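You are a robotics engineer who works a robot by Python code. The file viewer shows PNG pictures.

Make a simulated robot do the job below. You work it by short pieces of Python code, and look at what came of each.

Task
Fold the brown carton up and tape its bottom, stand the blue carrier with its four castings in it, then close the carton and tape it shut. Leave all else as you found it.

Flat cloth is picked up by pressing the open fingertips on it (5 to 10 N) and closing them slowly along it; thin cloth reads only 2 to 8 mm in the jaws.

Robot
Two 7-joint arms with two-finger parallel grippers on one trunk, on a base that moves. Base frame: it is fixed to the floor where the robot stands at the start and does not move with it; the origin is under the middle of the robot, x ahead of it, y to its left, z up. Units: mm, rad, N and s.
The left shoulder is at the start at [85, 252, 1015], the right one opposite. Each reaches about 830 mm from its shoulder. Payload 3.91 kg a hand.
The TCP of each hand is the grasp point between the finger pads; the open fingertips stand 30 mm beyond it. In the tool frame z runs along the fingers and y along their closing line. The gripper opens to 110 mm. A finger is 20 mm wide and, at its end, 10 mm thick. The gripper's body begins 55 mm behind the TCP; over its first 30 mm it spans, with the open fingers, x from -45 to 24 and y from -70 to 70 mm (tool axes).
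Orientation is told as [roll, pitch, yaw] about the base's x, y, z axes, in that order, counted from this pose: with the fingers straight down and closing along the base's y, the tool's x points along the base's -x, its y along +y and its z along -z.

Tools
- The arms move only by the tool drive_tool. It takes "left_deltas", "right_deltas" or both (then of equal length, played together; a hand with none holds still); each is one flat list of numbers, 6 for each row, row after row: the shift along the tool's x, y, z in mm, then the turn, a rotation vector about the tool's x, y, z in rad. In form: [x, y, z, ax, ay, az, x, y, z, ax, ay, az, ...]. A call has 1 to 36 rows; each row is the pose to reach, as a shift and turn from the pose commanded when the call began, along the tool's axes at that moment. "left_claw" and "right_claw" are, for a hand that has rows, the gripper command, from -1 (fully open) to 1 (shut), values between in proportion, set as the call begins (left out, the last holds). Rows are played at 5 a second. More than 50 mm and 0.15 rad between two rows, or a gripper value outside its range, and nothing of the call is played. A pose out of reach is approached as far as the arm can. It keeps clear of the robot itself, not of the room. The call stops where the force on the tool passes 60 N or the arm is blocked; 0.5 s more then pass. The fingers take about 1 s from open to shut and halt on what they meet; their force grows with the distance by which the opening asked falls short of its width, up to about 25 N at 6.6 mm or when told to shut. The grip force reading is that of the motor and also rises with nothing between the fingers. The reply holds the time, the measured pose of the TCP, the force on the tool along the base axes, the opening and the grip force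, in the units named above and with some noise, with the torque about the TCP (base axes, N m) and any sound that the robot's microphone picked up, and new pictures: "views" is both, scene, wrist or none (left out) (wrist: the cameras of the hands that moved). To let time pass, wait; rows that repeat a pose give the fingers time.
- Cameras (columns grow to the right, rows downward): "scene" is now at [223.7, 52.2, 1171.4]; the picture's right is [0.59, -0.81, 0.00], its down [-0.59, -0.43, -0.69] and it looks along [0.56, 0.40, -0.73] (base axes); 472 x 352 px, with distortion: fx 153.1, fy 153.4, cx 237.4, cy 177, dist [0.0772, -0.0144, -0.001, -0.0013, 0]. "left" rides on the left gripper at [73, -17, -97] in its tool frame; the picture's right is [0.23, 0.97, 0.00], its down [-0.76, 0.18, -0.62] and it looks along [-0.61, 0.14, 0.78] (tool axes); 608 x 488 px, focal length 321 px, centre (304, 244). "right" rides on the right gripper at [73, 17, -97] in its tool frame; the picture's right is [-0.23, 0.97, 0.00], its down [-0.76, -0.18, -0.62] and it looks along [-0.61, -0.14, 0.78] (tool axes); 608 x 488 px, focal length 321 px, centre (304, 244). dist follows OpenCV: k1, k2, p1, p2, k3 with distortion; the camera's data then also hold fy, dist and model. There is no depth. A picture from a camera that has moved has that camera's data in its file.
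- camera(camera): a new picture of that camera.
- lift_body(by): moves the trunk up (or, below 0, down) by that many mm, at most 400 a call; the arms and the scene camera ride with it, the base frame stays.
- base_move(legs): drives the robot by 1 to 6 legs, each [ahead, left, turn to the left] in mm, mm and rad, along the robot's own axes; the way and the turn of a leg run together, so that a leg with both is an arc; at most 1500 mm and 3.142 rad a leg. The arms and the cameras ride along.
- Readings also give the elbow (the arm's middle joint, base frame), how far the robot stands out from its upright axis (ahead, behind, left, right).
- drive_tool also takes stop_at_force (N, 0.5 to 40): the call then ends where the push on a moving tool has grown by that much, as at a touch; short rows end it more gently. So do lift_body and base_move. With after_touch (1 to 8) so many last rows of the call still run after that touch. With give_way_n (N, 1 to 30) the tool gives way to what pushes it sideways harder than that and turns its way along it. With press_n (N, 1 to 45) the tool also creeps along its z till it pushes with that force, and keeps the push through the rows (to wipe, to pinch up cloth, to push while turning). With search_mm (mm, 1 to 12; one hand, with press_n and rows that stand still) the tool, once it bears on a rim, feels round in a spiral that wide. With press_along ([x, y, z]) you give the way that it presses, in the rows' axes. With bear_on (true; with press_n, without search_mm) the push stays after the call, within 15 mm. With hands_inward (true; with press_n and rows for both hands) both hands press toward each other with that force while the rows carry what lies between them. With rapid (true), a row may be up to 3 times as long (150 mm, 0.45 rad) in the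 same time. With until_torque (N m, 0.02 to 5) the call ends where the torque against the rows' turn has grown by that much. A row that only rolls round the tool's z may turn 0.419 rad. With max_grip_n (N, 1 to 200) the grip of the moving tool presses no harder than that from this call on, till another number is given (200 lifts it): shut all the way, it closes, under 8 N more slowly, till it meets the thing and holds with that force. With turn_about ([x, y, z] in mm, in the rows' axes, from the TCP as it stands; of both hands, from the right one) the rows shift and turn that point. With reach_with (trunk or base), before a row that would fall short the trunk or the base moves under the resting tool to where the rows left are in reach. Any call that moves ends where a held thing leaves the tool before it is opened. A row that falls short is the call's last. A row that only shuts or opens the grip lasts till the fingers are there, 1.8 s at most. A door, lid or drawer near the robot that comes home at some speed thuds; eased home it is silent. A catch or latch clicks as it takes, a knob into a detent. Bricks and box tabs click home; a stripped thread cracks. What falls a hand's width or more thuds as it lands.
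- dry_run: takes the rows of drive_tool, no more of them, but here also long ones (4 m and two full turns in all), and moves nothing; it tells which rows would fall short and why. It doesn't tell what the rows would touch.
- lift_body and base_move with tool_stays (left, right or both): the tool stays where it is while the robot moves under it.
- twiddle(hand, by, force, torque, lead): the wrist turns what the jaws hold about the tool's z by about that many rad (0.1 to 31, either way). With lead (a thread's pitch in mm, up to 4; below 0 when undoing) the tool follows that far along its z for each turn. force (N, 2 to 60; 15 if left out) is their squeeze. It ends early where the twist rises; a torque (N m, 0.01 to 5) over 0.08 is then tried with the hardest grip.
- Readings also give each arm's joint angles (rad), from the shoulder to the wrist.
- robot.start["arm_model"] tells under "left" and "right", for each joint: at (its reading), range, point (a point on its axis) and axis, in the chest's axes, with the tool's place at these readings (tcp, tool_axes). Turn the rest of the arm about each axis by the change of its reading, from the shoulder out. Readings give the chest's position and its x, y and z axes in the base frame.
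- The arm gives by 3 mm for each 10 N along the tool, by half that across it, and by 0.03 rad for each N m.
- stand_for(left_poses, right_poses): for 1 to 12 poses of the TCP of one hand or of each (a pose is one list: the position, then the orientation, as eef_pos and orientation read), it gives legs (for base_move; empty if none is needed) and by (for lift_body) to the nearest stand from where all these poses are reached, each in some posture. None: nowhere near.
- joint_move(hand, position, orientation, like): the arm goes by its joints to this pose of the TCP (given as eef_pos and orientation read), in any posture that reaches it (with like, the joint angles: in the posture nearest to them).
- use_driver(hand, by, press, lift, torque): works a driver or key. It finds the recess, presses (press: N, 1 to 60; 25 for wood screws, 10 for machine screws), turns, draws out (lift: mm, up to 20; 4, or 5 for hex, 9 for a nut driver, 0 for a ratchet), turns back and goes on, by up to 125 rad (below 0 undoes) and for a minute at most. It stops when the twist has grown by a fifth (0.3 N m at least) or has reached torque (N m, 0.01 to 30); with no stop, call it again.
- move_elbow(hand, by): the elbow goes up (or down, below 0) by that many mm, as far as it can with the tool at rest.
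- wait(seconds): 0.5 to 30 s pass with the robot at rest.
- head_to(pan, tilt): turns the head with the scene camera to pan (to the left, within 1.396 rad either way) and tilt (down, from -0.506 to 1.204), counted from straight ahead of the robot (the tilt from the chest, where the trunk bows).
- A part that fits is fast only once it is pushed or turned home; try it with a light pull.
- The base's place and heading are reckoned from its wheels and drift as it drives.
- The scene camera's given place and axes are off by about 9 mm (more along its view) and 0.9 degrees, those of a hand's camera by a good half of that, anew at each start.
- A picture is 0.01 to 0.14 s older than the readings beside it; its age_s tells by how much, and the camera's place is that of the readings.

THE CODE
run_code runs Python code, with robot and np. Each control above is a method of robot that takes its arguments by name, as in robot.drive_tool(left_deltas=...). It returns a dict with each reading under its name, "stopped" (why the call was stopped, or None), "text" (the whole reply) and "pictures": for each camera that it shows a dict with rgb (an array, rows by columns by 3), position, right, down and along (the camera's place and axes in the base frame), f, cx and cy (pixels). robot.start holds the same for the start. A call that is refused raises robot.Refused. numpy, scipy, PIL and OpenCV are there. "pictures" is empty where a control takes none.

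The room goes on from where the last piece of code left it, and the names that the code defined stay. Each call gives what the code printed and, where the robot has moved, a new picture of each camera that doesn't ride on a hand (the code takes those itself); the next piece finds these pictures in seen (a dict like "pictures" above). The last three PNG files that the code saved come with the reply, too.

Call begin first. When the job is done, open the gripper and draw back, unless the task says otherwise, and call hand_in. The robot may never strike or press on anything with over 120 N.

Request:
begin()

```text
The code runs in /workdir/runs/start0.
clock: 0.0
left_eef_pos: [371.5, 368.2, 961.7]
left_orientation: [0.0, 0.0, 0.001]
left_contact_force: [0.9, -0.4, -0.4]
left_ft_torque: [0.0, -0.02, -0.01]
left_width: 109.9
left_grasp_force: 0.0
left_joint angles: [1.95, 1.344, -0.824, 2.229, 1.866, -2.011, 0.932]
left_elbow: [183.1, 570.5, 1013.9]
right_eef_pos: [442.2, -361.7, 1018.5]
right_orientation: [-0.001, -0.001, 0.0]
right_contact_force: [0.1, 0.5, 0.4]
right_ft_torque: [0.01, -0.01, -0.02]
right_width: 110.1
right_grasp_force: 0.1
right_joint angles: [0.23, 2.143, 0.661, 1.902, 2.138, -1.585, 0.63]
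right_elbow: [177.7, -523.7, 1190.0]
trunk travel left (down, up): [-275.0, 239.0]
robot x, y, heading: [-0.4, -2.4, 0.002]
stands out: [494.0, 319.0, 645.0, 602.0]
chest position: [69.2, 0.6, 1027.2]
chest axes: [[0.82, 0.0, -0.5723], [0.0, 1.0, 0.0], [0.5723, 0.0, 0.82]]
head pan, tilt: [0.628, 0.813]
at 0 s; pictures: scene
```

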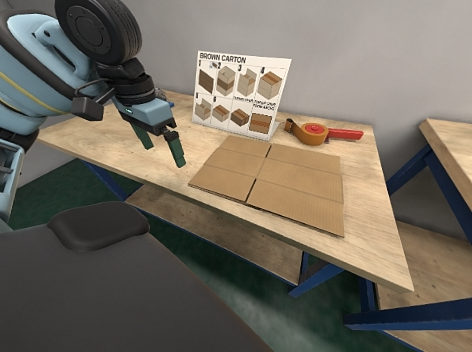

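```python
import numpy as np, cv2, pickle
from PIL import Image
print(robot.start.keys())
print(robot.start['arm_model'])
for k,v in robot.start['pictures'].items():
    print(k,{a:b for a,b in v.items() if a!='rgb'})
def sv(p,name,s=2):
    im=Image.fromarray(p['rgb']); im=im.resize((im.width*s,im.height*s),Image.LANCZOS); im.save(name)
sv(robot.start['pictures']['scene'],'s0.png',3)
for h in ['left','right']:
    r=robot.camera(camera=h)
    print(r['text'])
    sv(r['pictures'][h],h+'0.png',1)
```

```text
dict_keys(['stopped', 'text', 'clock', 'left_eef_pos', 'left_orientation', 'left_contact_force', 'left_ft_torque', 'left_width', 'left_grasp_force', 'left_joint angles', 'left_elbow', 'right_eef_pos', 'right_orientation', 'right_contact_force', 'right_ft_torque', 'right_width', 'right_grasp_force', 'right_joint angles', 'right_elbow', 'trunk travel left (down, up)', 'robot x, y, heading', 'stands out', 'chest position', 'chest axes', 'head pan, tilt', 'pictures', 'arm_model'])
{'left': {'at': [1.94953, 1.34373, -0.82432, 2.22861, 1.86628, -2.0101, 0.93166], 'range': [[-1.15192, 2.96706], [-0.40143, 2.56563], [-2.56563, 2.56563], [0.03491, 2.51327], [-2.86234, 2.86234], [-2.00713, 2.00713], [-3.00197, 3.00197]], 'point': [[20.0, 182.0, 0.0], [20.0, 252.0, 0.0], [40.9, 349.3, 8.3], [102.0, 571.3, 54.6], [134.1, 520.0, 137.6], [175.8, 368.3, 275.0], [207.3, 368.3, 229.9]], 'axis': [[0.0, -1.0, 0.0], [-0.3698, 0.0, 0.9291], [-0.2091, -0.9743, -0.0832], [0.8862, -0.1528, -0.4374], [-0.1994, 0.7264, -0.6577], [-0.6582, -0.5965, -0.4593], [-0.5723, 0.0, 0.8201]], 'slides': [False, False, False, False, False, False, False], 'tcp': [284.5, 368.3, 119.2], 'tool_axes': [[-0.8201, 0.0, -0.5723], [0.0, 1.0, 0.0], [0.5723, 0.0, -0.8201]]}, 'right': {'at': [0.23056, 2.14239, 0.662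, 1.90223, 2.13716, -1.58528, 0.62971], 'range': [[-1.15192, 2.96706], [-0.40143, 2.56563], [-2.56563, 2.56563], [0.03491, 2.51327], [-2.86234, 2.86234], [-2.00713, 2.00713], [-3.00197, 3.00197]], 'point': [[20.0, -182.0, 0.0], [20.0, -252.0, 0.0], [7.7, -336.0, 52.6], [-1.7, -521.9, 195.8], [65.5, -484.7, 264.1], [202.3, -361.8, 363.3], [233.8, -361.8, 318.2]], 'axis': [[0.0, -1.0, 0.0], [-0.9735, 0.0, -0.2285], [-0.1236, -0.841, 0.5267], [-0.75, 0.4268, 0.5053], [0.6546, 0.5882, 0.4749], [0.4823, -0.8087, 0.3368], [0.5726, 0.0, -0.8198]], 'slides': [False, False, False, False, False, False, False], 'tcp': [311.1, -361.8, 207.5], 'tool_axes': [[-0.8198, 0.0008, -0.5726], [0.0007, 1.0, 0.0005], [0.5726, 0.0, -0.8198]]}}
scene {'position': array([ 223.7,   52.2, 1171.4]), 'right': array([ 0.5878, -0.809 ,  0.    ]), 'down': array([-0.5879, -0.4271, -0.687 ]), 'along': array([ 0.5558,  0.4038, -0.7267]), 'f': 153.1, 'cx': 237.4, 'cy': 177.0, 'fy': 153.4, 'dist': array([ 0.0772, -0.0144, -0.001 , -0.0013,  0.    ]), 'model': 'radial', 'age_s': 0.037}
right {'position': array([ 369.8, -345.2, 1117. ]), 'right': array([ 2.281e-01,  9.737e-01, -3.000e-04]), 'down': array([ 0.7615, -0.1782,  0.6232]), 'along': array([ 0.6067, -0.1424, -0.7821]), 'f': 321.3, 'cx': 304.0, 'cy': 244.0, 'age_s': 0.04}
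left {'position': array([ 296.7,  350.5, 1059.9]), 'right': array([-0.2268,  0.974 ,  0.    ]), 'down': array([0.7619, 0.1775, 0.6229]), 'along': array([ 0.6066,  0.1413, -0.7824]), 'f': 321.3, 'cx': 304.0, 'cy': 244.0, 'age_s': 0.024}
taken
taken
at 0 s; pictures: s0.png, left0.png, right0.png
```

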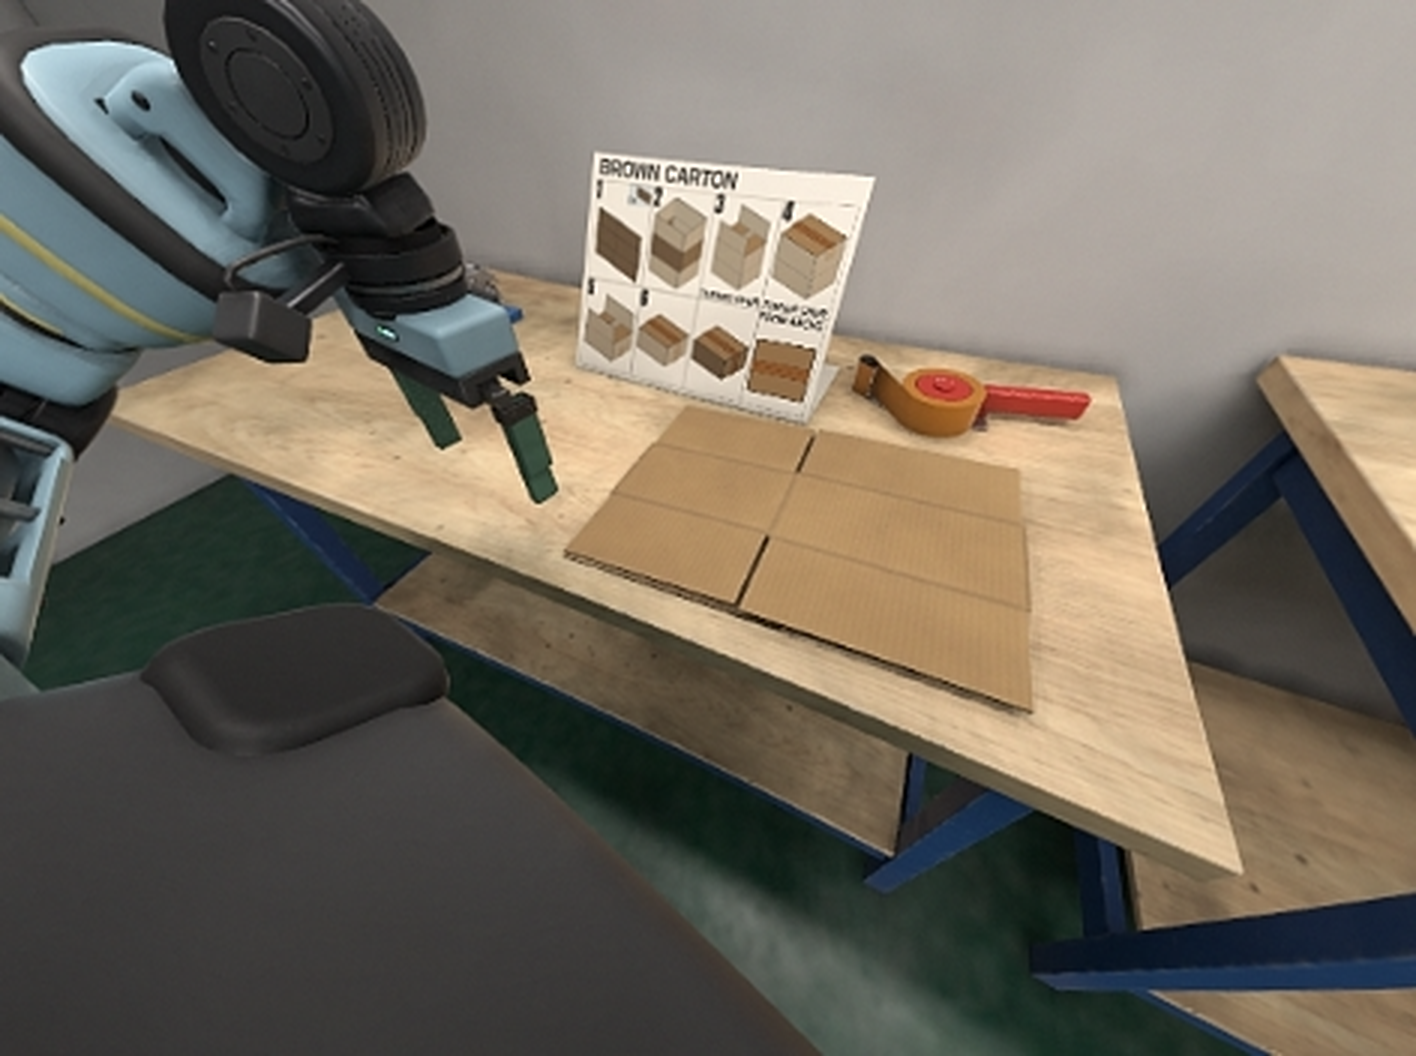

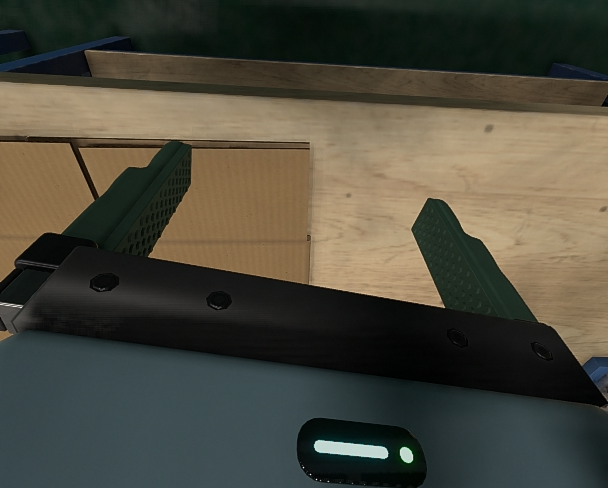

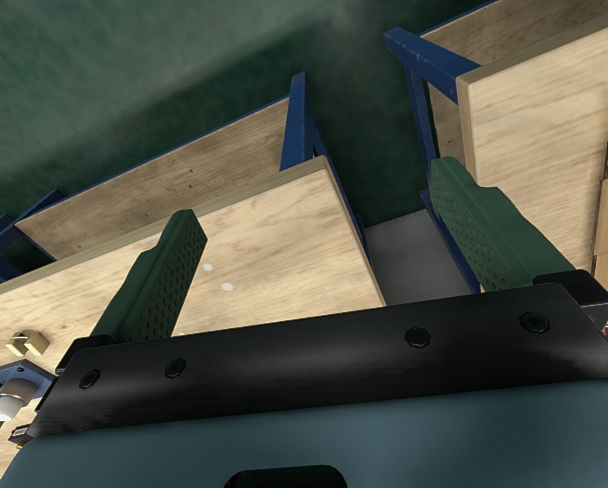

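```python
ims=[]
for pan,tilt in [(1.3,0.6),(0.0,0.7),(-0.9,0.6)]:
    r=robot.head_to(pan=pan,tilt=tilt)
    sv(r['pictures']['scene'],f'h{len(ims)}.png',3); ims.append(r['pictures']['scene'])
print(r['text'])
```

```text
clock: 4.9
left_eef_pos: [371.5, 368.2, 961.7]
left_orientation: [0.0, 0.0, 0.001]
left_contact_force: [0.1, 0.6, -0.3]
left_ft_torque: [0.0, 0.01, -0.02]
left_width: 109.9
left_grasp_force: 0.1
left_joint angles: [1.95, 1.344, -0.824, 2.229, 1.866, -2.011, 0.932]
left_elbow: [183.1, 570.5, 1013.9]
right_eef_pos: [442.2, -361.7, 1018.5]
right_orientation: [-0.001, -0.001, 0.0]
right_contact_force: [-0.4, -0.1, -1.5]
right_ft_torque: [0.0, 0.01, -0.02]
right_width: 110.1
right_grasp_force: 0.2
right_joint angles: [0.23, 2.143, 0.661, 1.902, 2.138, -1.585, 0.63]
right_elbow: [177.7, -523.7, 1190.0]
trunk travel left (down, up): [-275.0, 239.0]
robot x, y, heading: [-0.4, -2.4, 0.002]
stands out: [494.0, 319.0, 645.0, 602.0]
chest position: [69.2, 0.6, 1027.2]
chest axes: [[0.82, 0.0, -0.5723], [0.0, 1.0, 0.0], [0.5723, 0.0, 0.82]]
head pan, tilt: [-0.901, 0.599]
at 5 s; pictures: scene, h0.png, h1.png, h2.png
```

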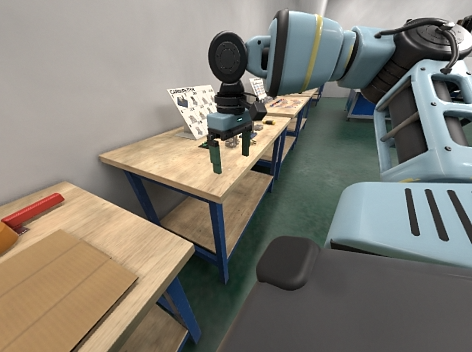

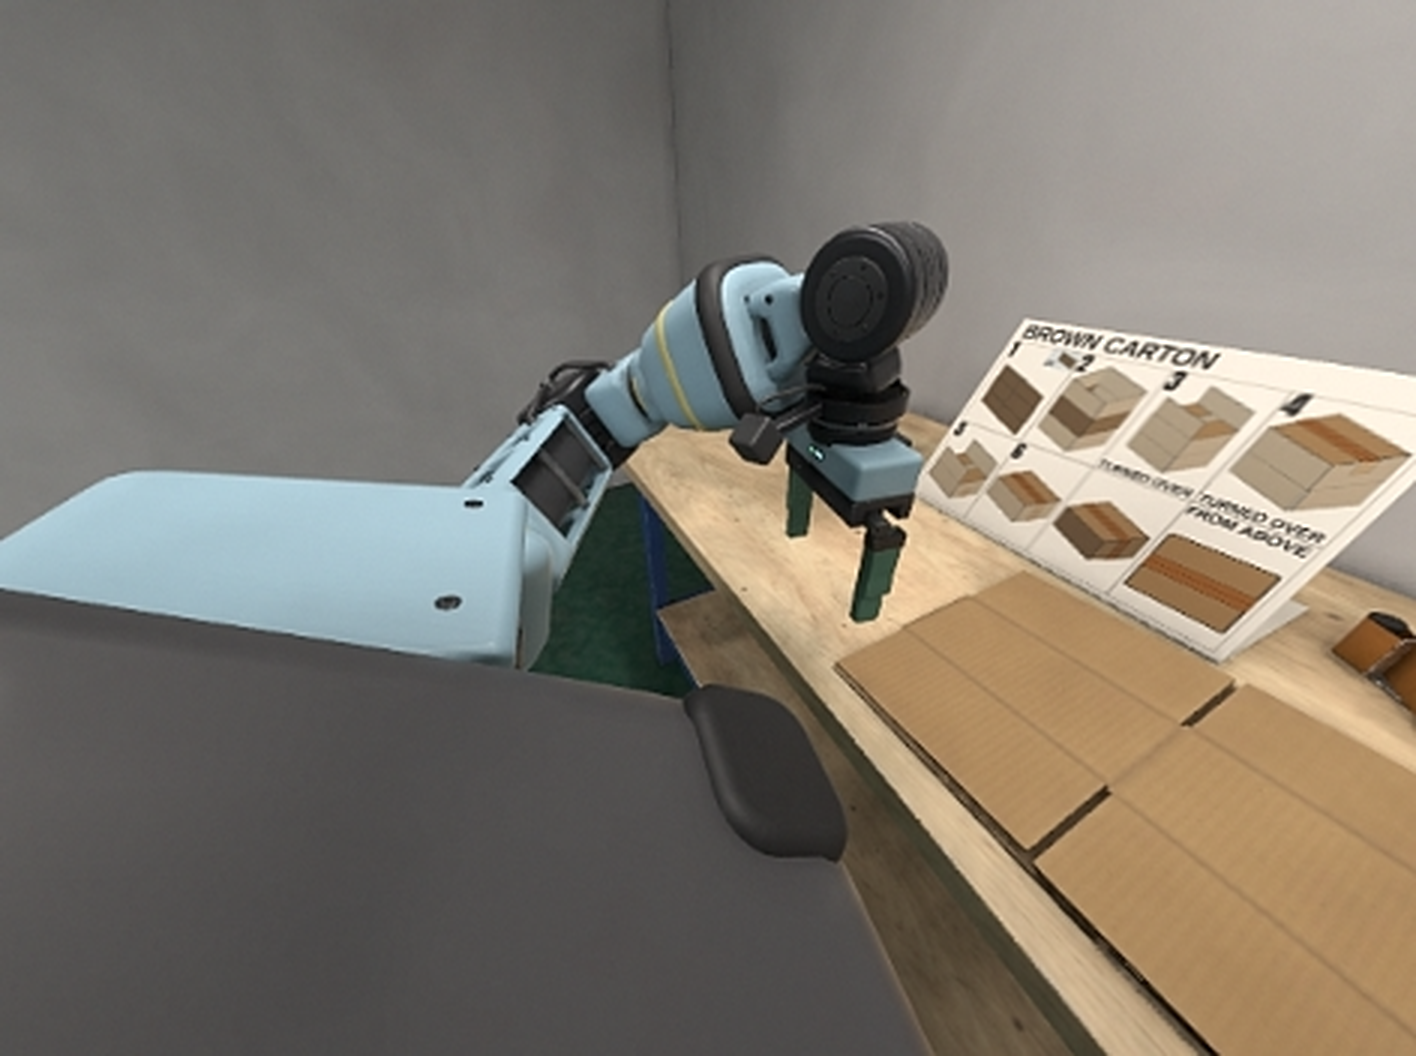

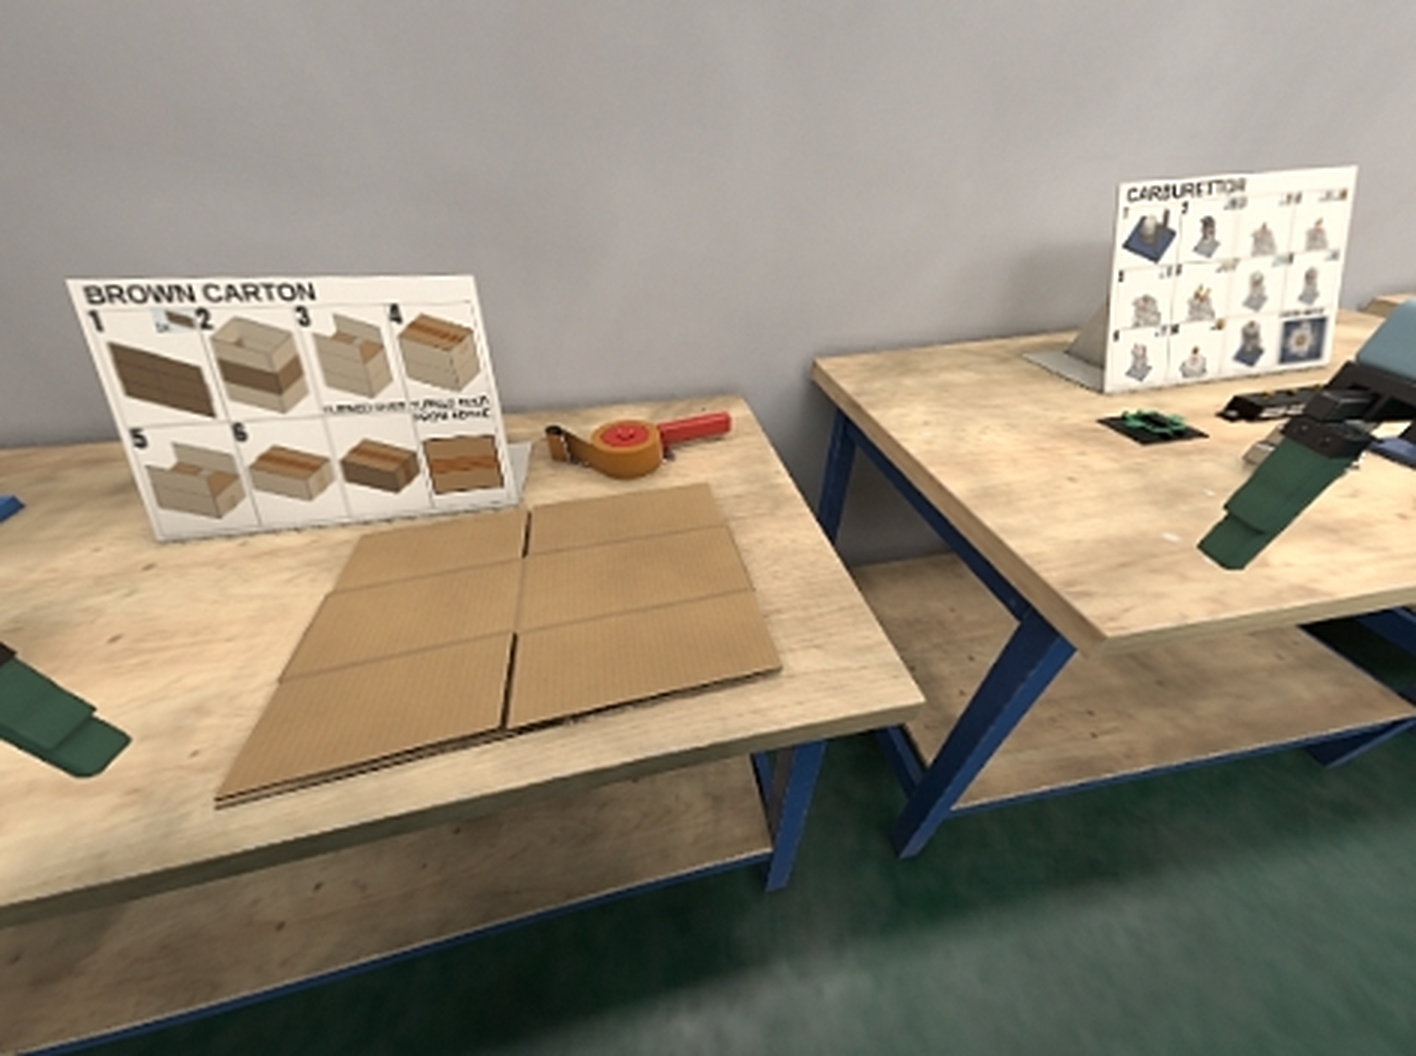

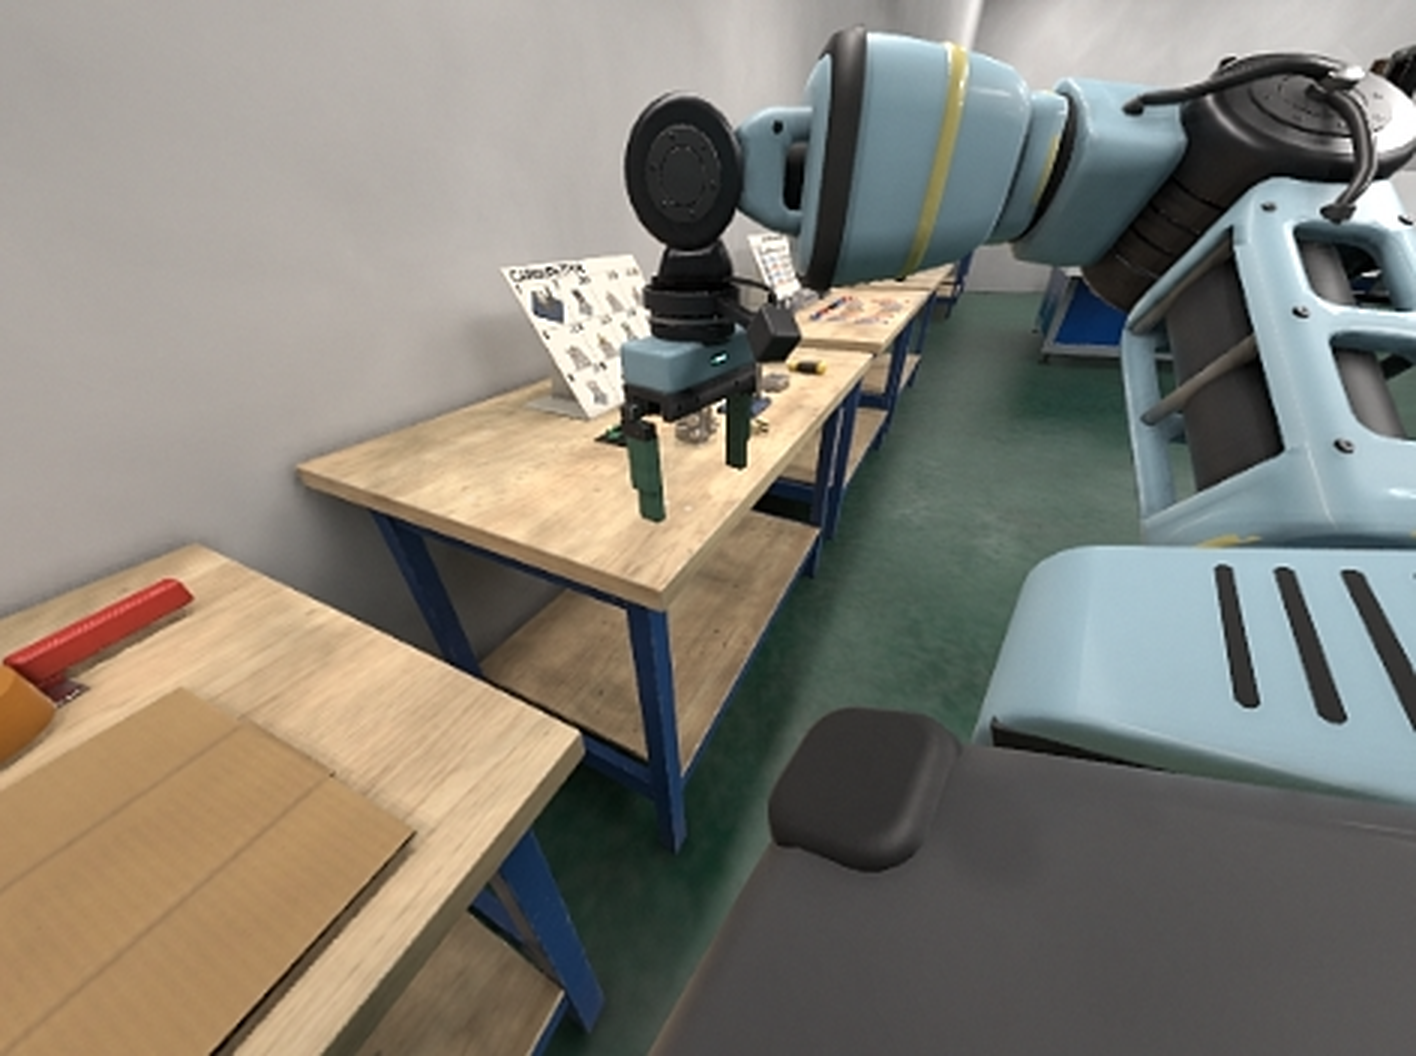

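```python
lib = r'''
import numpy as np, cv2, pickle
from PIL import Image, ImageDraw
from scipy.spatial.transform import Rotation as Rot, Slerp
np.set_printoptions(precision=3,suppress=True,linewidth=160)
R0=np.diag([-1.,1,-1])
def o2R(o): return Rot.from_euler('xyz',o).as_matrix()@R0
def R2o(R): return Rot.from_matrix(R@R0.T).as_euler('xyz')
def unit(v): v=np.array(v,float); return v/np.linalg.norm(v)
def rv(v): return Rot.from_rotvec(np.array(v,float)).as_matrix()
def Rzy(z,y):
    z=unit(z); y=np.array(y,float); y=unit(y-z*(y@z)); return np.stack([np.cross(y,z),y,z],1)
def Rzx(z,x):
    z=unit(z); x=np.array(x,float); x=unit(x-z*(x@z)); return np.stack([x,np.cross(z,x),z],1)
def ray(p,u,v):
    fy=p.get('fy',p['f'])
    if 'dist' in p:
        K=np.array([[p['f'],0,p['cx']],[0,fy,p['cy']],[0,0,1]])
        x,y=cv2.undistortPointsIter(np.array([[[u,v]]],float),K,np.array(p['dist'],float),None,None,(3,100,1e-9))[0,0]
    else: x,y=(u-p['cx'])/p['f'],(v-p['cy'])/fy
    return np.array(p['position'],float),unit(np.array(p['right'])*x+np.array(p['down'])*y+np.array(p['along']))
def proj(p,X):
    X=np.atleast_2d(np.array(X,float))-p['position']
    c=np.stack([X@p['right'],X@p['down'],X@p['along']],1)
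    x,y=c[:,0]/c[:,2],c[:,1]/c[:,2]
    if 'dist' in p:
        k1,k2,p1,p2,k3=p['dist']; r2=x*x+y*y; s=1+k1*r2+k2*r2**2+k3*r2**3
        x,y=x*s+2*p1*x*y+p2*(r2+2*x*x), y*s+p1*(r2+2*y*y)+2*p2*x*y
    return np.stack([p['f']*x+p['cx'],p.get('fy',p['f'])*y+p['cy']],1)
def onz(p,u,v,z):
    o,d=ray(p,u,v); return o+d*(z-o[2])/d[2]
def onplane(p,u,v,P,n):
    o,d=ray(p,u,v); return o+d*((np.array(P)-o)@n)/(d@n)
def tri(*obs):
    A=np.zeros((3,3));b=np.zeros(3);L=[]
    for p,u,v in obs:
        o,d=ray(p,u,v); M=np.eye(3)-np.outer(d,d); A+=M;b+=M@o;L.append((o,M))
    X=np.linalg.solve(A,b)
    return X,[round(float(np.linalg.norm(M@(X-o))),1) for o,M in L]
def sv(p,name,s=2,box=None,flip=False):
    im=Image.fromarray(p['rgb'] if isinstance(p,dict) else p)
    if box: im=im.crop(box)
    im=im.resize((int(im.width*s),int(im.height*s)),Image.LANCZOS)
    if flip: im=im.rotate(180)
    im.save(name)
'''
open('lib.py','w').write(lib); exec(lib)
S0=robot.start['pictures']['scene']
L0=robot.camera(camera='left')['pictures']['left']
print(tri((S0,565/3,553/3),(ims[0],835/3,664/3),(ims[1],216/3,803/3),(L0,311,143)))
print(tri((S0,740/3,606/3),(ims[0],1030/3,853/3),(ims[1],504/3,727/3),(L0,74,141)))
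for p in ims: print(p['position'])
```

```text
(array([400.407, 382.336, 780.12 ]), [0.8, 4.4, 3.6, 1.3])
(array([446.319, 182.439, 791.849]), [2.0, 5.5, 3.9, 5.8])
[ 178.3   95.3 1191.5]
[ 246.7    0.1 1181.9]
[ 213.4  -77.6 1191.6]
at 5 s; pictures: none, as the robot has not moved
```

```python
lib2=r'''
def ortho(p,z,xr,yr,s=1.0,grid=100,F=None):
    # image: up=+x, left=+y ; F optional (origin, R) frame
    xs=np.arange(xr[1],xr[0],-1/s); ys=np.arange(yr[1],yr[0],-1/s)
    X,Y=np.meshgrid(xs,ys,indexing='ij')
    P=np.stack([X.ravel(),Y.ravel(),np.full(X.size,z)],1)
    if F is not None: P=P@F[1].T+F[0]
    uv=proj(p,P); d=(P-p['position']); c=d@p['along']
    bad=c<0.42*np.linalg.norm(d,axis=1); uv[bad]=-10
    im=cv2.remap(p['rgb'],uv[:,0].reshape(X.shape).astype('f4'),uv[:,1].reshape(X.shape).astype('f4'),cv2.INTER_CUBIC)
    im=np.ascontiguousarray(im)
    if grid:
        ov=im.copy()
        for x in range(int(np.ceil(xr[0]/grid))*grid,int(xr[1]),grid):
            r=int((xr[1]-x)*s); cv2.line(ov,(0,r),(im.shape[1],r),(0,255,255),1); cv2.putText(im,str(x),(2,r-2),0,0.45,(255,255,0),1);cv2.putText(ov,str(x),(2,r-2),0,0.45,(255,255,0),1)
        for y in range(int(np.ceil(yr[0]/grid))*grid,int(yr[1]),grid):
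            c=int((yr[1]-y)*s); cv2.line(ov,(c,0),(c,im.shape[0]),(0,255,255),1); cv2.putText(im,str(y),(c+2,12),0,0.45,(255,255,0),1);cv2.putText(ov,str(y),(c+2,12),0,0.45,(255,255,0),1)
        im=cv2.addWeighted(im,0.7,ov,0.3,0)
    return im
'''
open('lib2.py','w').write(lib2); exec(lib2)
Image.fromarray(ortho(S0,780,(100,1300),(-400,1400),0.7)).save('o.png')
for u,v in [(1241,870),(112,415),(1115,378)]: print(onz(S0,u/3,v/3,778))
for u,v in [(565,553),(1031,710),(1019,470),(683,407)]: print(onz(S0,u/3,v/3,784))
```

```text
[ 480.818 -194.472  778.   ]
[ 213.748 1072.25   778.   ]
[1174.617  -53.762  778.   ]
[397.756 378.964 784.   ]
[510.419 -65.085 784.   ]
[838.212  11.741 784.   ]
[706.195 458.374 784.   ]
at 5 s; pictures: o.png
```

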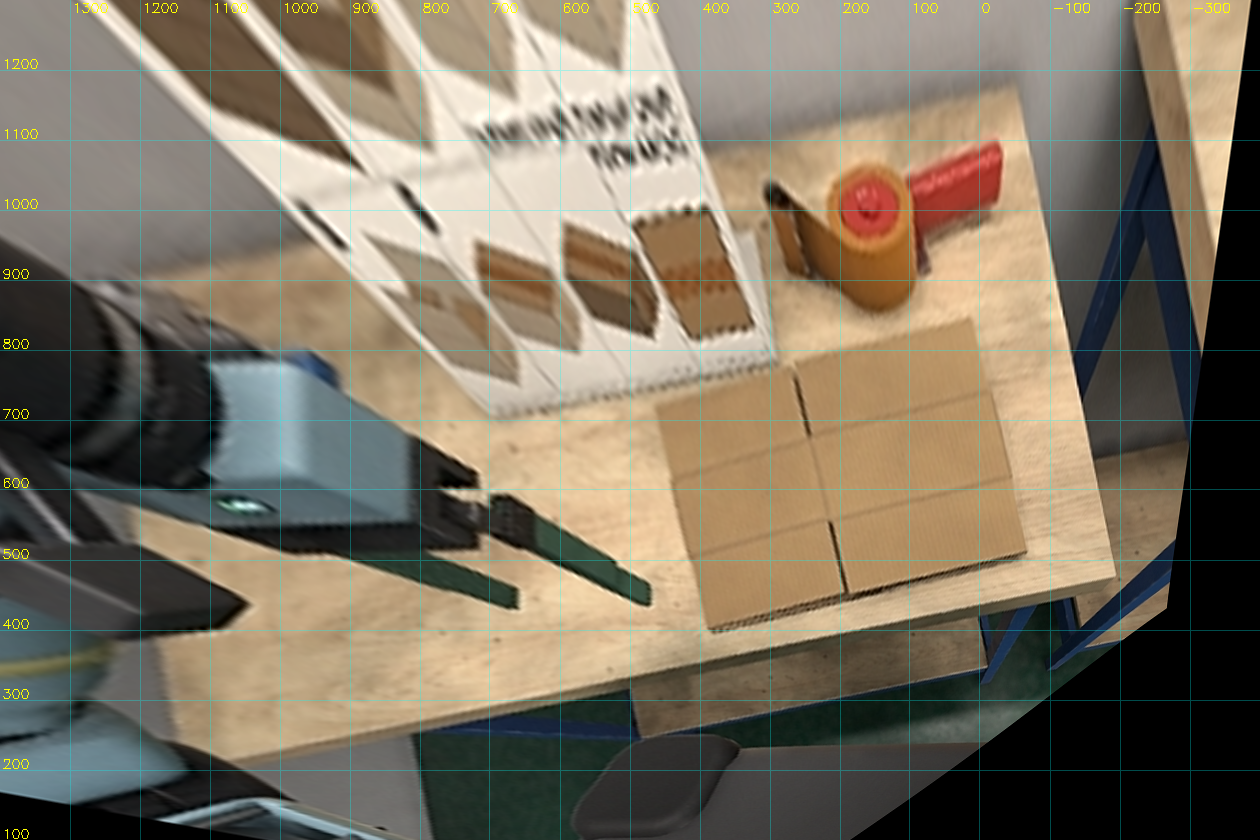

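```python
lib3=r'''
TH=0.208
RW=rv([0,0,TH])   # work->base
ST={}; CMD={}; PICS={}; LOG=[]
def wpic(p):
    q=dict(p)
    for k in ['position','right','down','along']: q[k]=RW.T@np.array(p[k],float)
    return q
def upd(r):
    if 'left_eef_pos' in r: ST.update({k:v for k,v in r.items() if k!='pictures'})
    for k,v in r.get('pictures',{}).items(): PICS[k]=wpic(v)
    LOG.append(r.get('text',''))
    return r
def pose(h): return RW.T@np.array(ST[h+'_eef_pos'],float), RW.T@o2R(ST[h+'_orientation'])
def force(h): return RW.T@np.array(ST[h+'_contact_force'],float)
def torque(h): return RW.T@np.array(ST[h+'_ft_torque'],float)
def cam(c):
    r=robot.camera(camera=c); PICS[c]=wpic(r['pictures'][c]); return PICS[c]
def extra(r):
    keys=('clock','left_','right_','trunk travel','robot x','stands out','chest ','head pan')
    return ' | '.join(l for l in r['text'].split('\n') if not l.startswith(keys))
def st(*hs):
    for h in hs or ('left','right'):
        p,R=pose(h)
        print(h[0].upper(),'p',p.round(1),'z',R[:,2].round(2),'y',R[:,1].round(2),'F',force(h).round(1),'T',torque(h).round(2),'w',ST[h+'_width'],'g',ST[h+'_grasp_force'],'q',np.round(ST[h+'_joint angles'],2),'el',(RW.T@np.array(ST[h+'_elbow'])).round(0))
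def claw(w): return float(np.clip(1-2*w/110,-1,1))
def interp(p0,Ra,p1,Rb,n):
    d=Rot.from_matrix(Ra.T@Rb).as_rotvec()
    return [(p0+(p1-p0)*i/n, Ra@rv(d*i/n)) for i in range(1,n+1)]
def nsteps(p0,Ra,p1,Rb,step,astep):
    return max(1,int(np.ceil(max(np.linalg.norm(p1-p0)/step,np.linalg.norm(Rot.from_matrix(Ra.T@Rb).as_rotvec())/astep)-1e-6)))
def base_of(h):
    return CMD[h] if CMD.get(h) is not None else pose(h)
def rows_of(h,poses):
    p0,Ra=base_of(h); out=[]
    for p,R in poses: out+=list(Ra.T@(p-p0))+list(Rot.from_matrix(Ra.T@R).as_rotvec())
    return [float(x) for x in out]
def play(L=None,R=None,lw=None,rw=None,quiet=False,**kw):
    n=len(L or R); r=None
    for i in range(0,n,36):
        a=dict(kw)
        if L: a['left_deltas']=rows_of('left',L[i:i+36])
        if R: a['right_deltas']=rows_of('right',R[i:i+36])
        if L and lw is not None: a['left_claw']=claw(lw)
        if R and rw is not None: a['right_claw']=claw(rw)
        r=upd(robot.drive_tool(**a)); ex=extra(r)
        special=any(k in kw for k in ('press_n','give_way_n','after_touch'))
        for h,P in (('left',L),('right',R)):
            if P:
                tgt=P[i:i+36][-1]; CMD[h]=tgt
                err=np.linalg.norm(pose(h)[0]-tgt[0]); aerr=np.linalg.norm(Rot.from_matrix(pose(h)[1].T@tgt[1]).as_rotvec())
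                if r['stopped'] or special or 'short' in ex or err>2+0.4*np.linalg.norm(force(h)) or (np.linalg.norm(force(h))<2 and err>1.5): CMD[h]=None
                if (err>4 or aerr>0.04) and not quiet: print('  off',h,round(err,1),round(aerr,3))
        if (r['stopped'] or ex.strip()) and not quiet: print('  >>',r['stopped'],ex)
        if r['stopped']: break
    return r
def expand(wl,wr,step,astep):
    cur={h:base_of(h) for h in ('left','right')}; out={'left':[],'right':[]}
    for k in range(len(wl or wr)):
        t={}
        for h,w in (('left',wl),('right',wr)):
            if w:
                p,R=w[k]; t[h]=(cur[h][0] if p is None else np.array(p,float),cur[h][1] if R is None else R)
        n=max(nsteps(*cur[h],*t[h],step,astep) for h in t)
        for h in t: out[h]+=interp(*cur[h],*t[h],n); cur[h]=t[h]
    return out['left'] or None,out['right'] or None
def go2(wl=None,wr=None,step=30,astep=0.12,hold=0,**kw):
    L,R=expand(wl,wr,step,astep)
    if L: L+=[L[-1]]*hold
    if R: R+=[R[-1]]*hold
    return play(L,R,**kw)
def path(h,wps,w=None,**kw):
    return go2(wl=wps,lw=w,**kw) if h=='left' else go2(wr=wps,rw=w,**kw)
def go(h,p=None,R=None,**kw): return path(h,[(p,R)],**kw)
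def rel(h,d,**kw): return go(h,base_of(h)[0]+np.array(d,float),None,**kw)
def grip(h,w,n=3,**kw): return path(h,[(None,None)]*n,w=w,**kw)
def dry(h,wps):
    p0,Ra=base_of(h)
    w=[(np.array(p,float),R) for p,R in wps]
    r=robot.dry_run(**{h+'_deltas':rows_of(h,w)}); return r['text']
def bp(p,R): return [float(x) for x in RW@np.array(p,float)],[float(x) for x in R2o(RW@R)]
def jmove(h,p,R,like=None):
    P,o=bp(p,R); a=dict(hand=h,position=P,orientation=o)
    if like is not None: a['like']=[float(x) for x in like]
    r=upd(robot.joint_move(**a)); CMD[h]=None
    if r['stopped'] or extra(r).strip(): print('  >>',r['stopped'],extra(r))
    return r
def other(f,**kw):
    r=upd(f(**kw))
    if f not in (robot.wait,robot.head_to): CMD.clear()
    if r['stopped'] or extra(r).strip(): print('  >>',r['stopped'],extra(r))
    return r
def head(pan,tilt): other(robot.head_to,pan=pan,tilt=tilt); return PICS['scene']
def wait(s=0.6): return other(robot.wait,seconds=s)
def lift(by,**kw): return other(robot.lift_body,by=by,**kw)
def basep():
    x,y,t=ST['robot x, y, heading']; p=RW.T@np.array([x,y,0.]); return np.array([p[0],p[1],t-TH])
def drive(legs,**kw): return other(robot.base_move,legs=legs,**kw)
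def base_to(x,y,th=0,**kw):
    b=basep(); d=rv([0,0,-b[2]])@np.array([x-b[0],y-b[1],0]); legs=[]
    if np.hypot(d[0],d[1])>2: legs.append([float(d[0]),float(d[1]),0.])
    if abs(th-b[2])>0.01: legs.append([0.,0.,float(th-b[2])])
    return drive(legs,**kw) if legs else None
def body(): print('base',basep().round(3),'chest',(RW.T@np.array(ST['chest position'])).round(0),'ax',np.round(ST['chest axes'][0],2),'travel',ST['trunk travel left (down, up)'],'out',ST['stands out'],'t',ST['clock'])
def down(yaw=0,pitch=0,roll=0): return rv([0,0,yaw])@rv([0,pitch,0])@rv([roll,0,0])@R0
'''
open('lib3.py','w').write(lib3); exec(lib3)
upd(r); st(); body()
lift(120); st(); body()
drive([[0,0,TH]]); st(); body()
p=head(0.3,0.7); sv(p,'a.png',2)
```

```text
L p [439.5 283.5 961.7] z [ 0.  0. -1.] y [0.21 0.98 0.  ] F [ 0.2  0.6 -0.3] T [ 0.    0.01 -0.02] w 109.9 g 0.1 q [ 1.95  1.34 -0.82  2.23  1.87 -2.01  0.93] el [ 297.  520. 1014.]
R p [ 358.  -445.2 1018.5] z [ 0. -0. -1.] y [ 0.21  0.98 -0.  ] F [-0.4 -0.  -1.5] T [ 0.    0.01 -0.02] w 110.1 g 0.2 q [ 0.23  2.14  0.66  1.9   2.14 -1.58  0.63] el [  66. -549. 1190.]
base [-0.887 -2.266 -0.206] chest [  68.  -14. 1027.] ax [ 0.82  0.   -0.57] travel [-275.0, 239.0] out [494.0, 319.0, 645.0, 602.0] t 4.9
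L p [ 438.6  284.4 1080.5] z [-0. -0. -1.] y [ 0.21  0.98 -0.  ] F [ 0.8 -0.2  0.2] T [ 0.01 -0.   -0.02] w 109.9 g 0.1 q [ 1.9   1.31 -0.92  2.16  1.84 -2.01  0.9 ] el [ 293.  518. 1135.]
R p [ 357.8 -445.7 1137.5] z [ 0. -0. -1.] y [ 0.21  0.98 -0.  ] F [-0.6  0.2  0.5] T [-0.   -0.02 -0.05] w 110.1 g 0.1 q [ 0.13  2.26  0.55  1.83  2.21 -1.5   0.54] el [  59. -524. 1329.]
base [-0.887 -2.266 -0.206] chest [  46.   -9. 1139.] ax [ 0.89  0.   -0.46] travel [-395.0, 119.0] out [493.0, 293.0, 641.0, 581.0] t 7.0
L p [ 367.   371.2 1081.7] z [ 0. -0. -1.] y [-0.01  1.   -0.  ] F [-1.3  1.  -0.5] T [0.01 0.03 0.01] w 109.9 g 0.1 q [ 1.9   1.31 -0.92  2.16  1.84 -2.01  0.91] el [ 171.  567. 1132.]
R p [ 444.8 -359.3 1139.6] z [ 0.  0. -1.] y [-0.01  1.    0.  ] F [-0.3 -1.2  0.4] T [ 0.01 -0.01  0.03] w 110.1 g 0.1 q [ 0.13  2.26  0.55  1.83  2.21 -1.5   0.54] el [ 166. -499. 1329.]
base [0.675 0.777 0.008] chest [  48.    0. 1139.] ax [ 0.87  0.19 -0.46] travel [-394.0, 120.0] out [492.0, 293.0, 641.0, 581.0] t 8.3
at 10 s; pictures: scene, a.png
```

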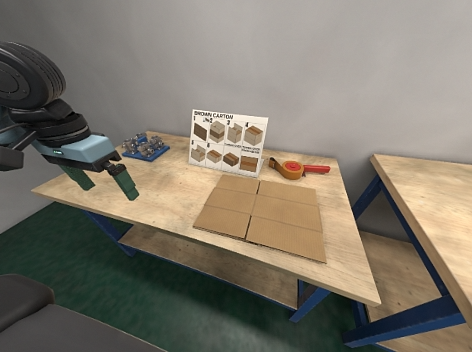

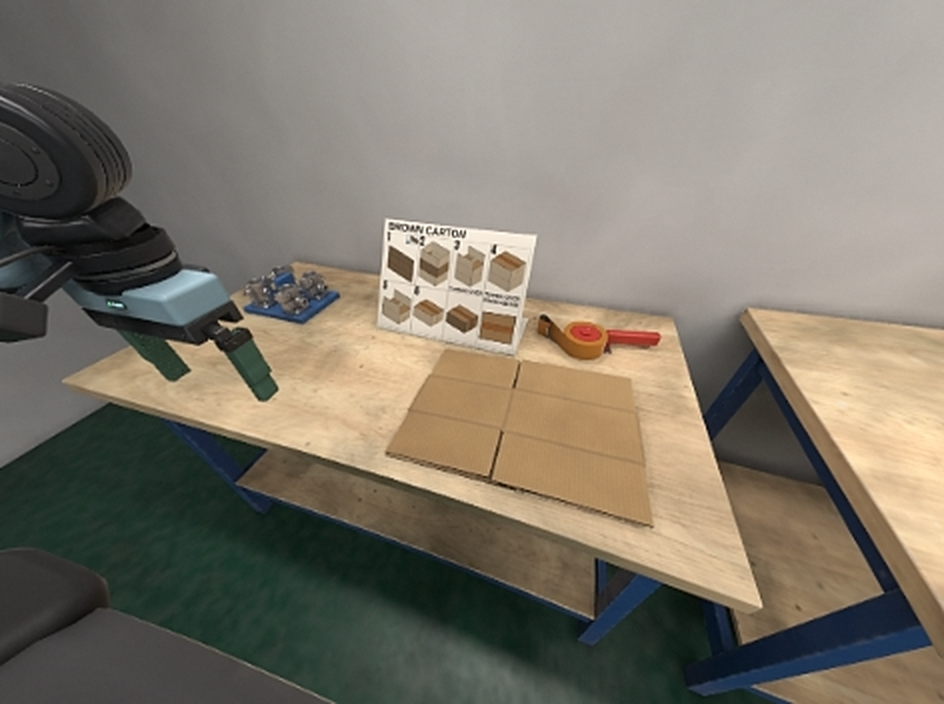

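```python
S1=PICS['scene']
Image.fromarray(ortho(S1,780,(300,1300),(-450,1200),0.7)).save('o.png')
Rc=down(yaw=-0.1,pitch=-0.65)
print(Rc[:,2], Rc@np.array([-0.61,0.14,0.78]))
print(dry('left',[([650,330,1000],Rc)]))
```

```text
[ 0.602 -0.06  -0.796] [ 0.967  0.044 -0.252]
every row is in reach
at 10 s; pictures: scene, o.png
```

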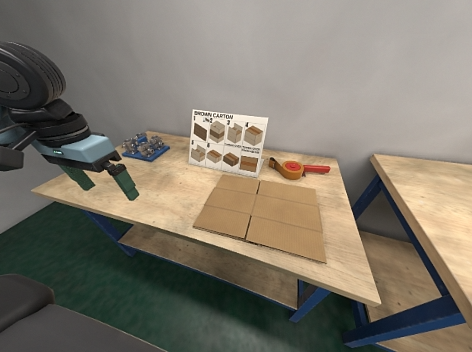

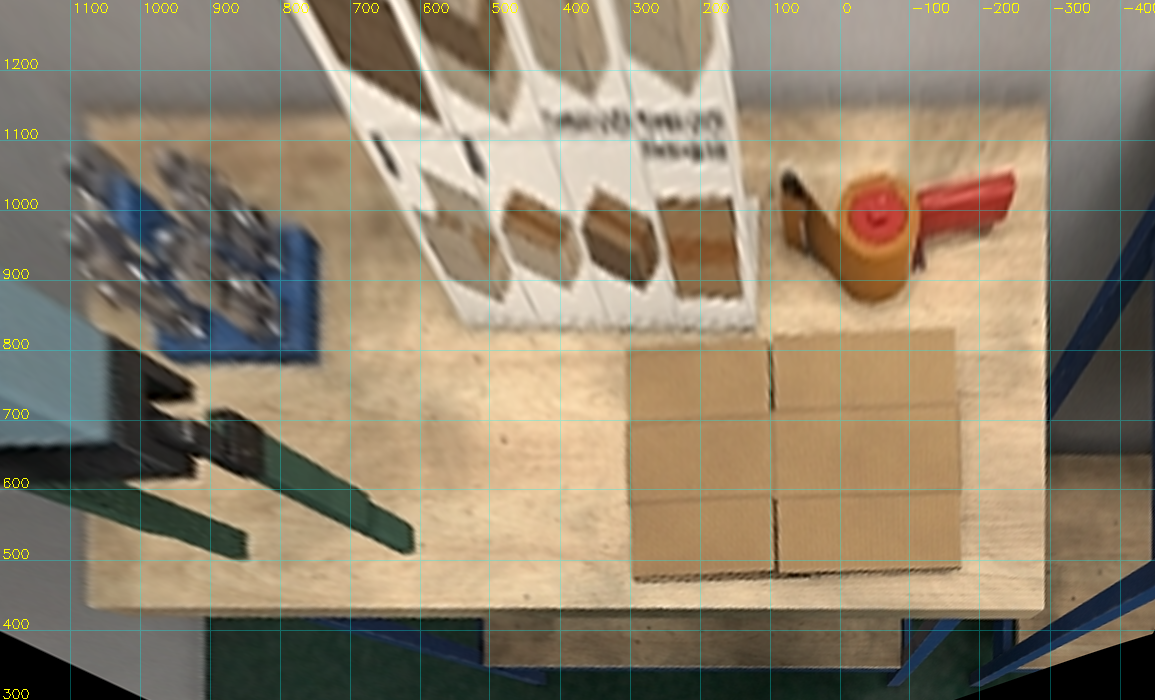

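```python
Rc=down(yaw=-0.1,pitch=-0.6,roll=0.0)
go('left',[700,330,960],Rc); st('left')
p=cam('left'); sv(p,'a.png',2.2,flip=True); C1=p
```

```text
>> None left joints allow a turn about the tool's z of: [3.491, -3.665]
L p [701.  326.6 961.4] z [ 0.56 -0.05 -0.83] y [0.1  0.99 0.  ] F [ 0.5 -0.2  0.4] T [-0.02  0.    0.01] w 109.9 g 0.0 q [ 1.73  0.74 -1.07  1.34  1.03 -1.23  0.42] el [ 318.  458. 1061.]
at 13 s; pictures: scene, a.png
```

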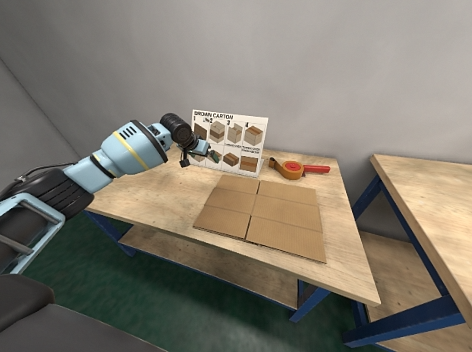

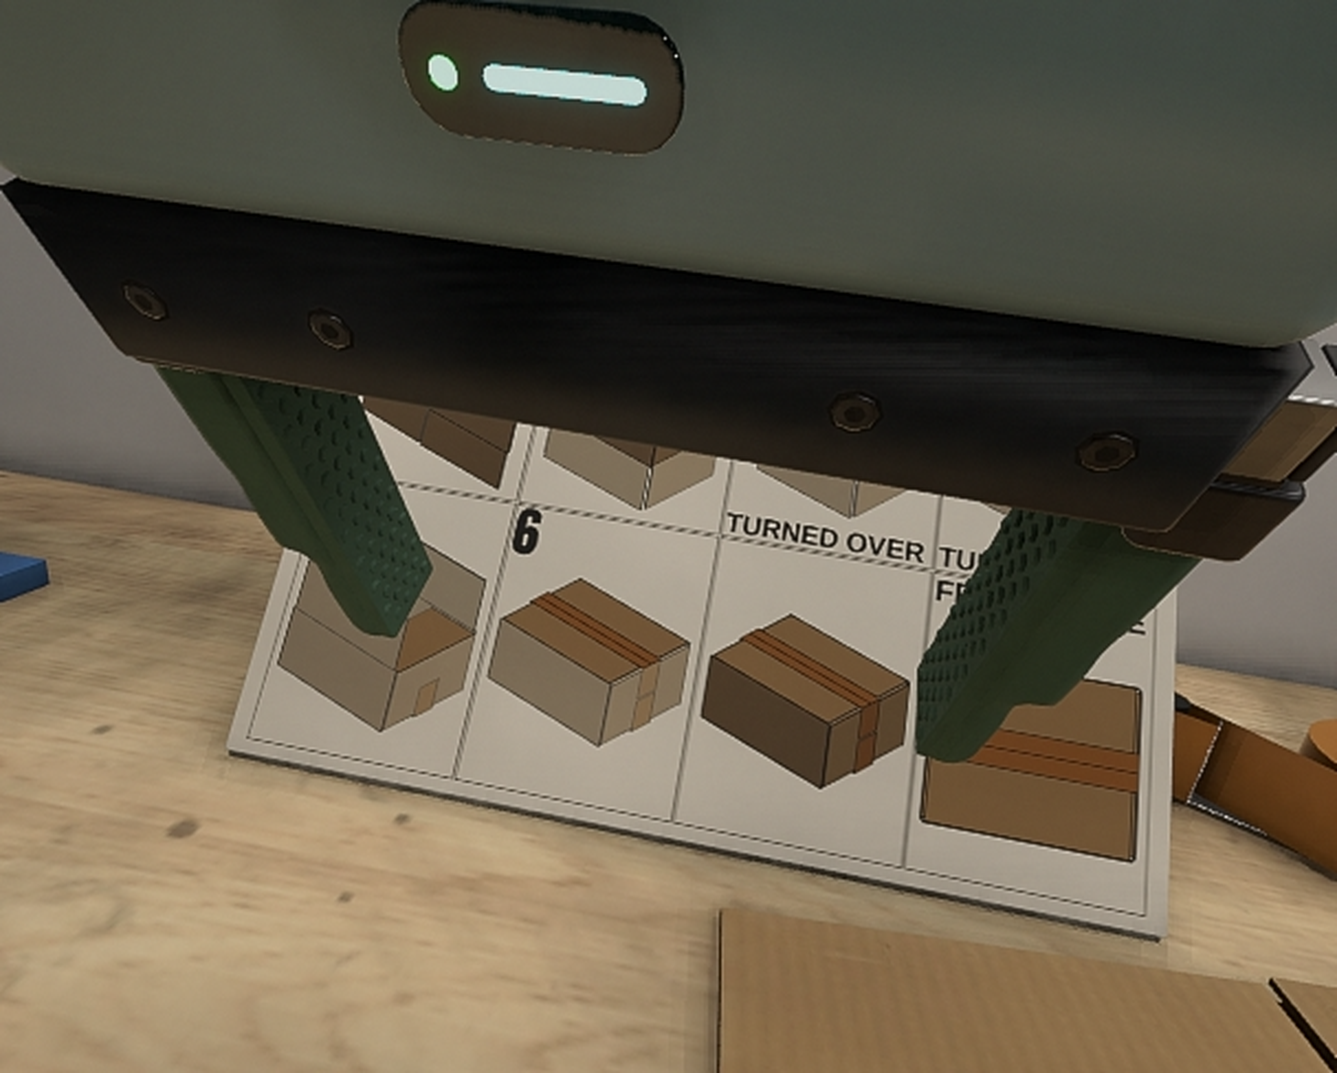

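```python
Rc=down(yaw=-0.1,pitch=-1.0,roll=0.0)
go('left',[720,330,1030],Rc); st('left')
p=cam('left'); sv(p,'a.png',2.2,box=(0,0,608,320),flip=True); C2=p
```

```text
>> None left joints allow a turn about the tool's z of: [4.363, -3.665]
L p [ 718.9  333.1 1029.3] z [ 0.84 -0.09 -0.54] y [ 0.1  1.  -0. ] F [ 0.6 -0.5  0.5] T [-0.02 -0.02 -0.01] w 109.9 g 0.0 q [ 1.68  0.84 -1.01  1.52  0.82 -0.94  0.56] el [ 294.  485. 1059.]
at 14 s; pictures: scene, a.png
```

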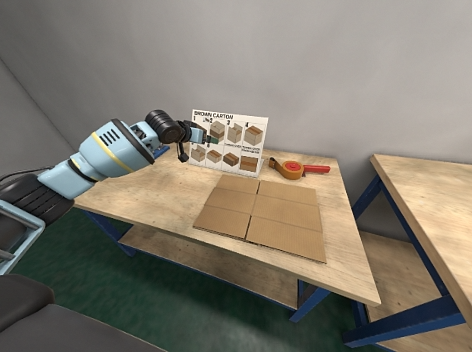

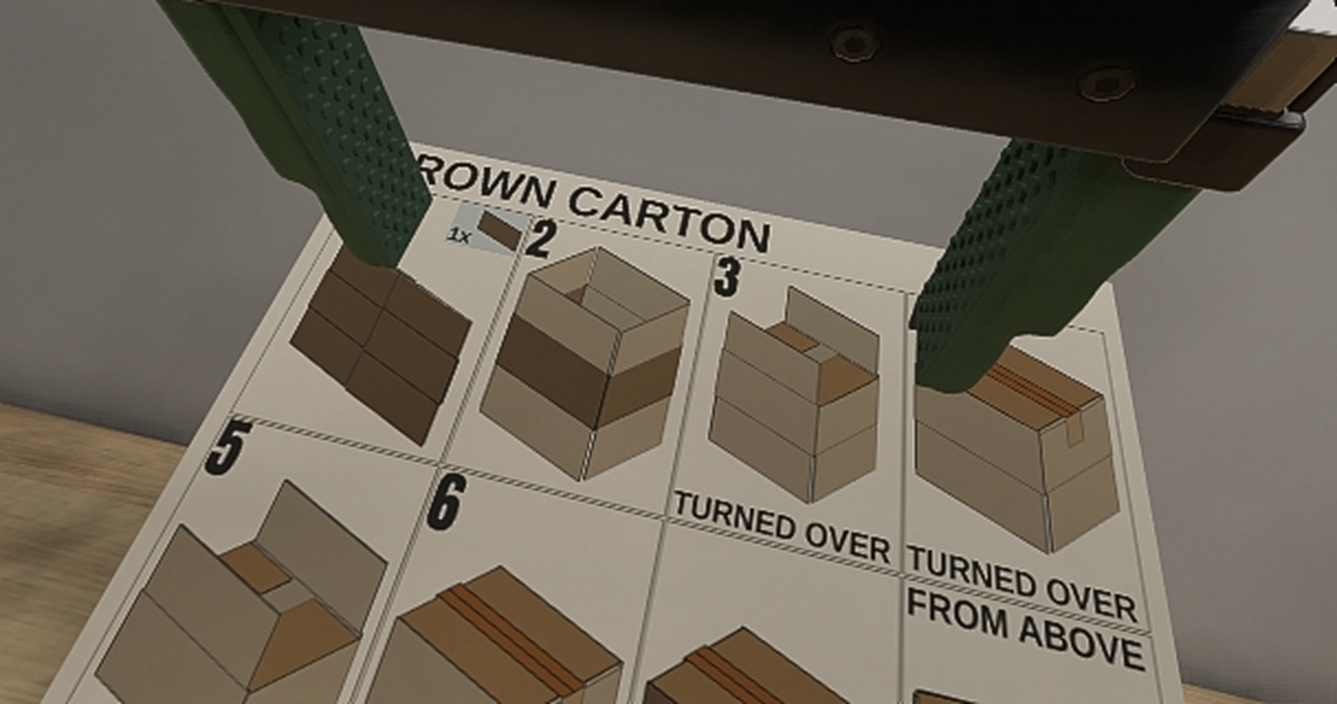

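```python
_extra=extra
def extra(r):
    return ' | '.join(s for s in _extra(r).split(' | ') if 'joints allow' not in s)
go('left',[520,400,1080],down(pitch=-0.5))
Rc=down(yaw=0.15,pitch=-0.25)
print(dry('right',[([800,-60,950],Rc)]))
path('right',[([600,-150,1100],Rc),([790,-60,970],Rc)]); st('right')
p=cam('right'); sv(p,'a.png',2.2,box=(0,0,608,340),flip=True); G1=p
```

```text
off left 5.7 0.007
right hand would fall short: row 1 (row 1: joint 2 at its end (1 is at the shoulder); short by 254.0 mm and 0.14 rad; no clear posture reaches the last pose from here; it does with the base 200.0 mm ahead and 0.0 to the left; with reach_with the robot looks for a place from which the rows are in reach)
  off right 269.9 0.033
  >> None right hand out of reach, approached as far as the arm can: row 9 (row 9: joint 2 at its end (1 is at the shoulder); short by 29.0 mm and 0.035 rad)
R p [ 584.7 -173.  1103.9] z [ 0.22  0.03 -0.98] y [-0.13  0.99  0.  ] F [ 0.  -0.3 -0.5] T [0.01 0.02 0.  ] w 110.1 g 0.1 q [-0.77  2.56  1.55  1.51  1.68 -1.59  0.81] el [ 346. -407. 1229.]
at 19 s; pictures: scene, a.png
```

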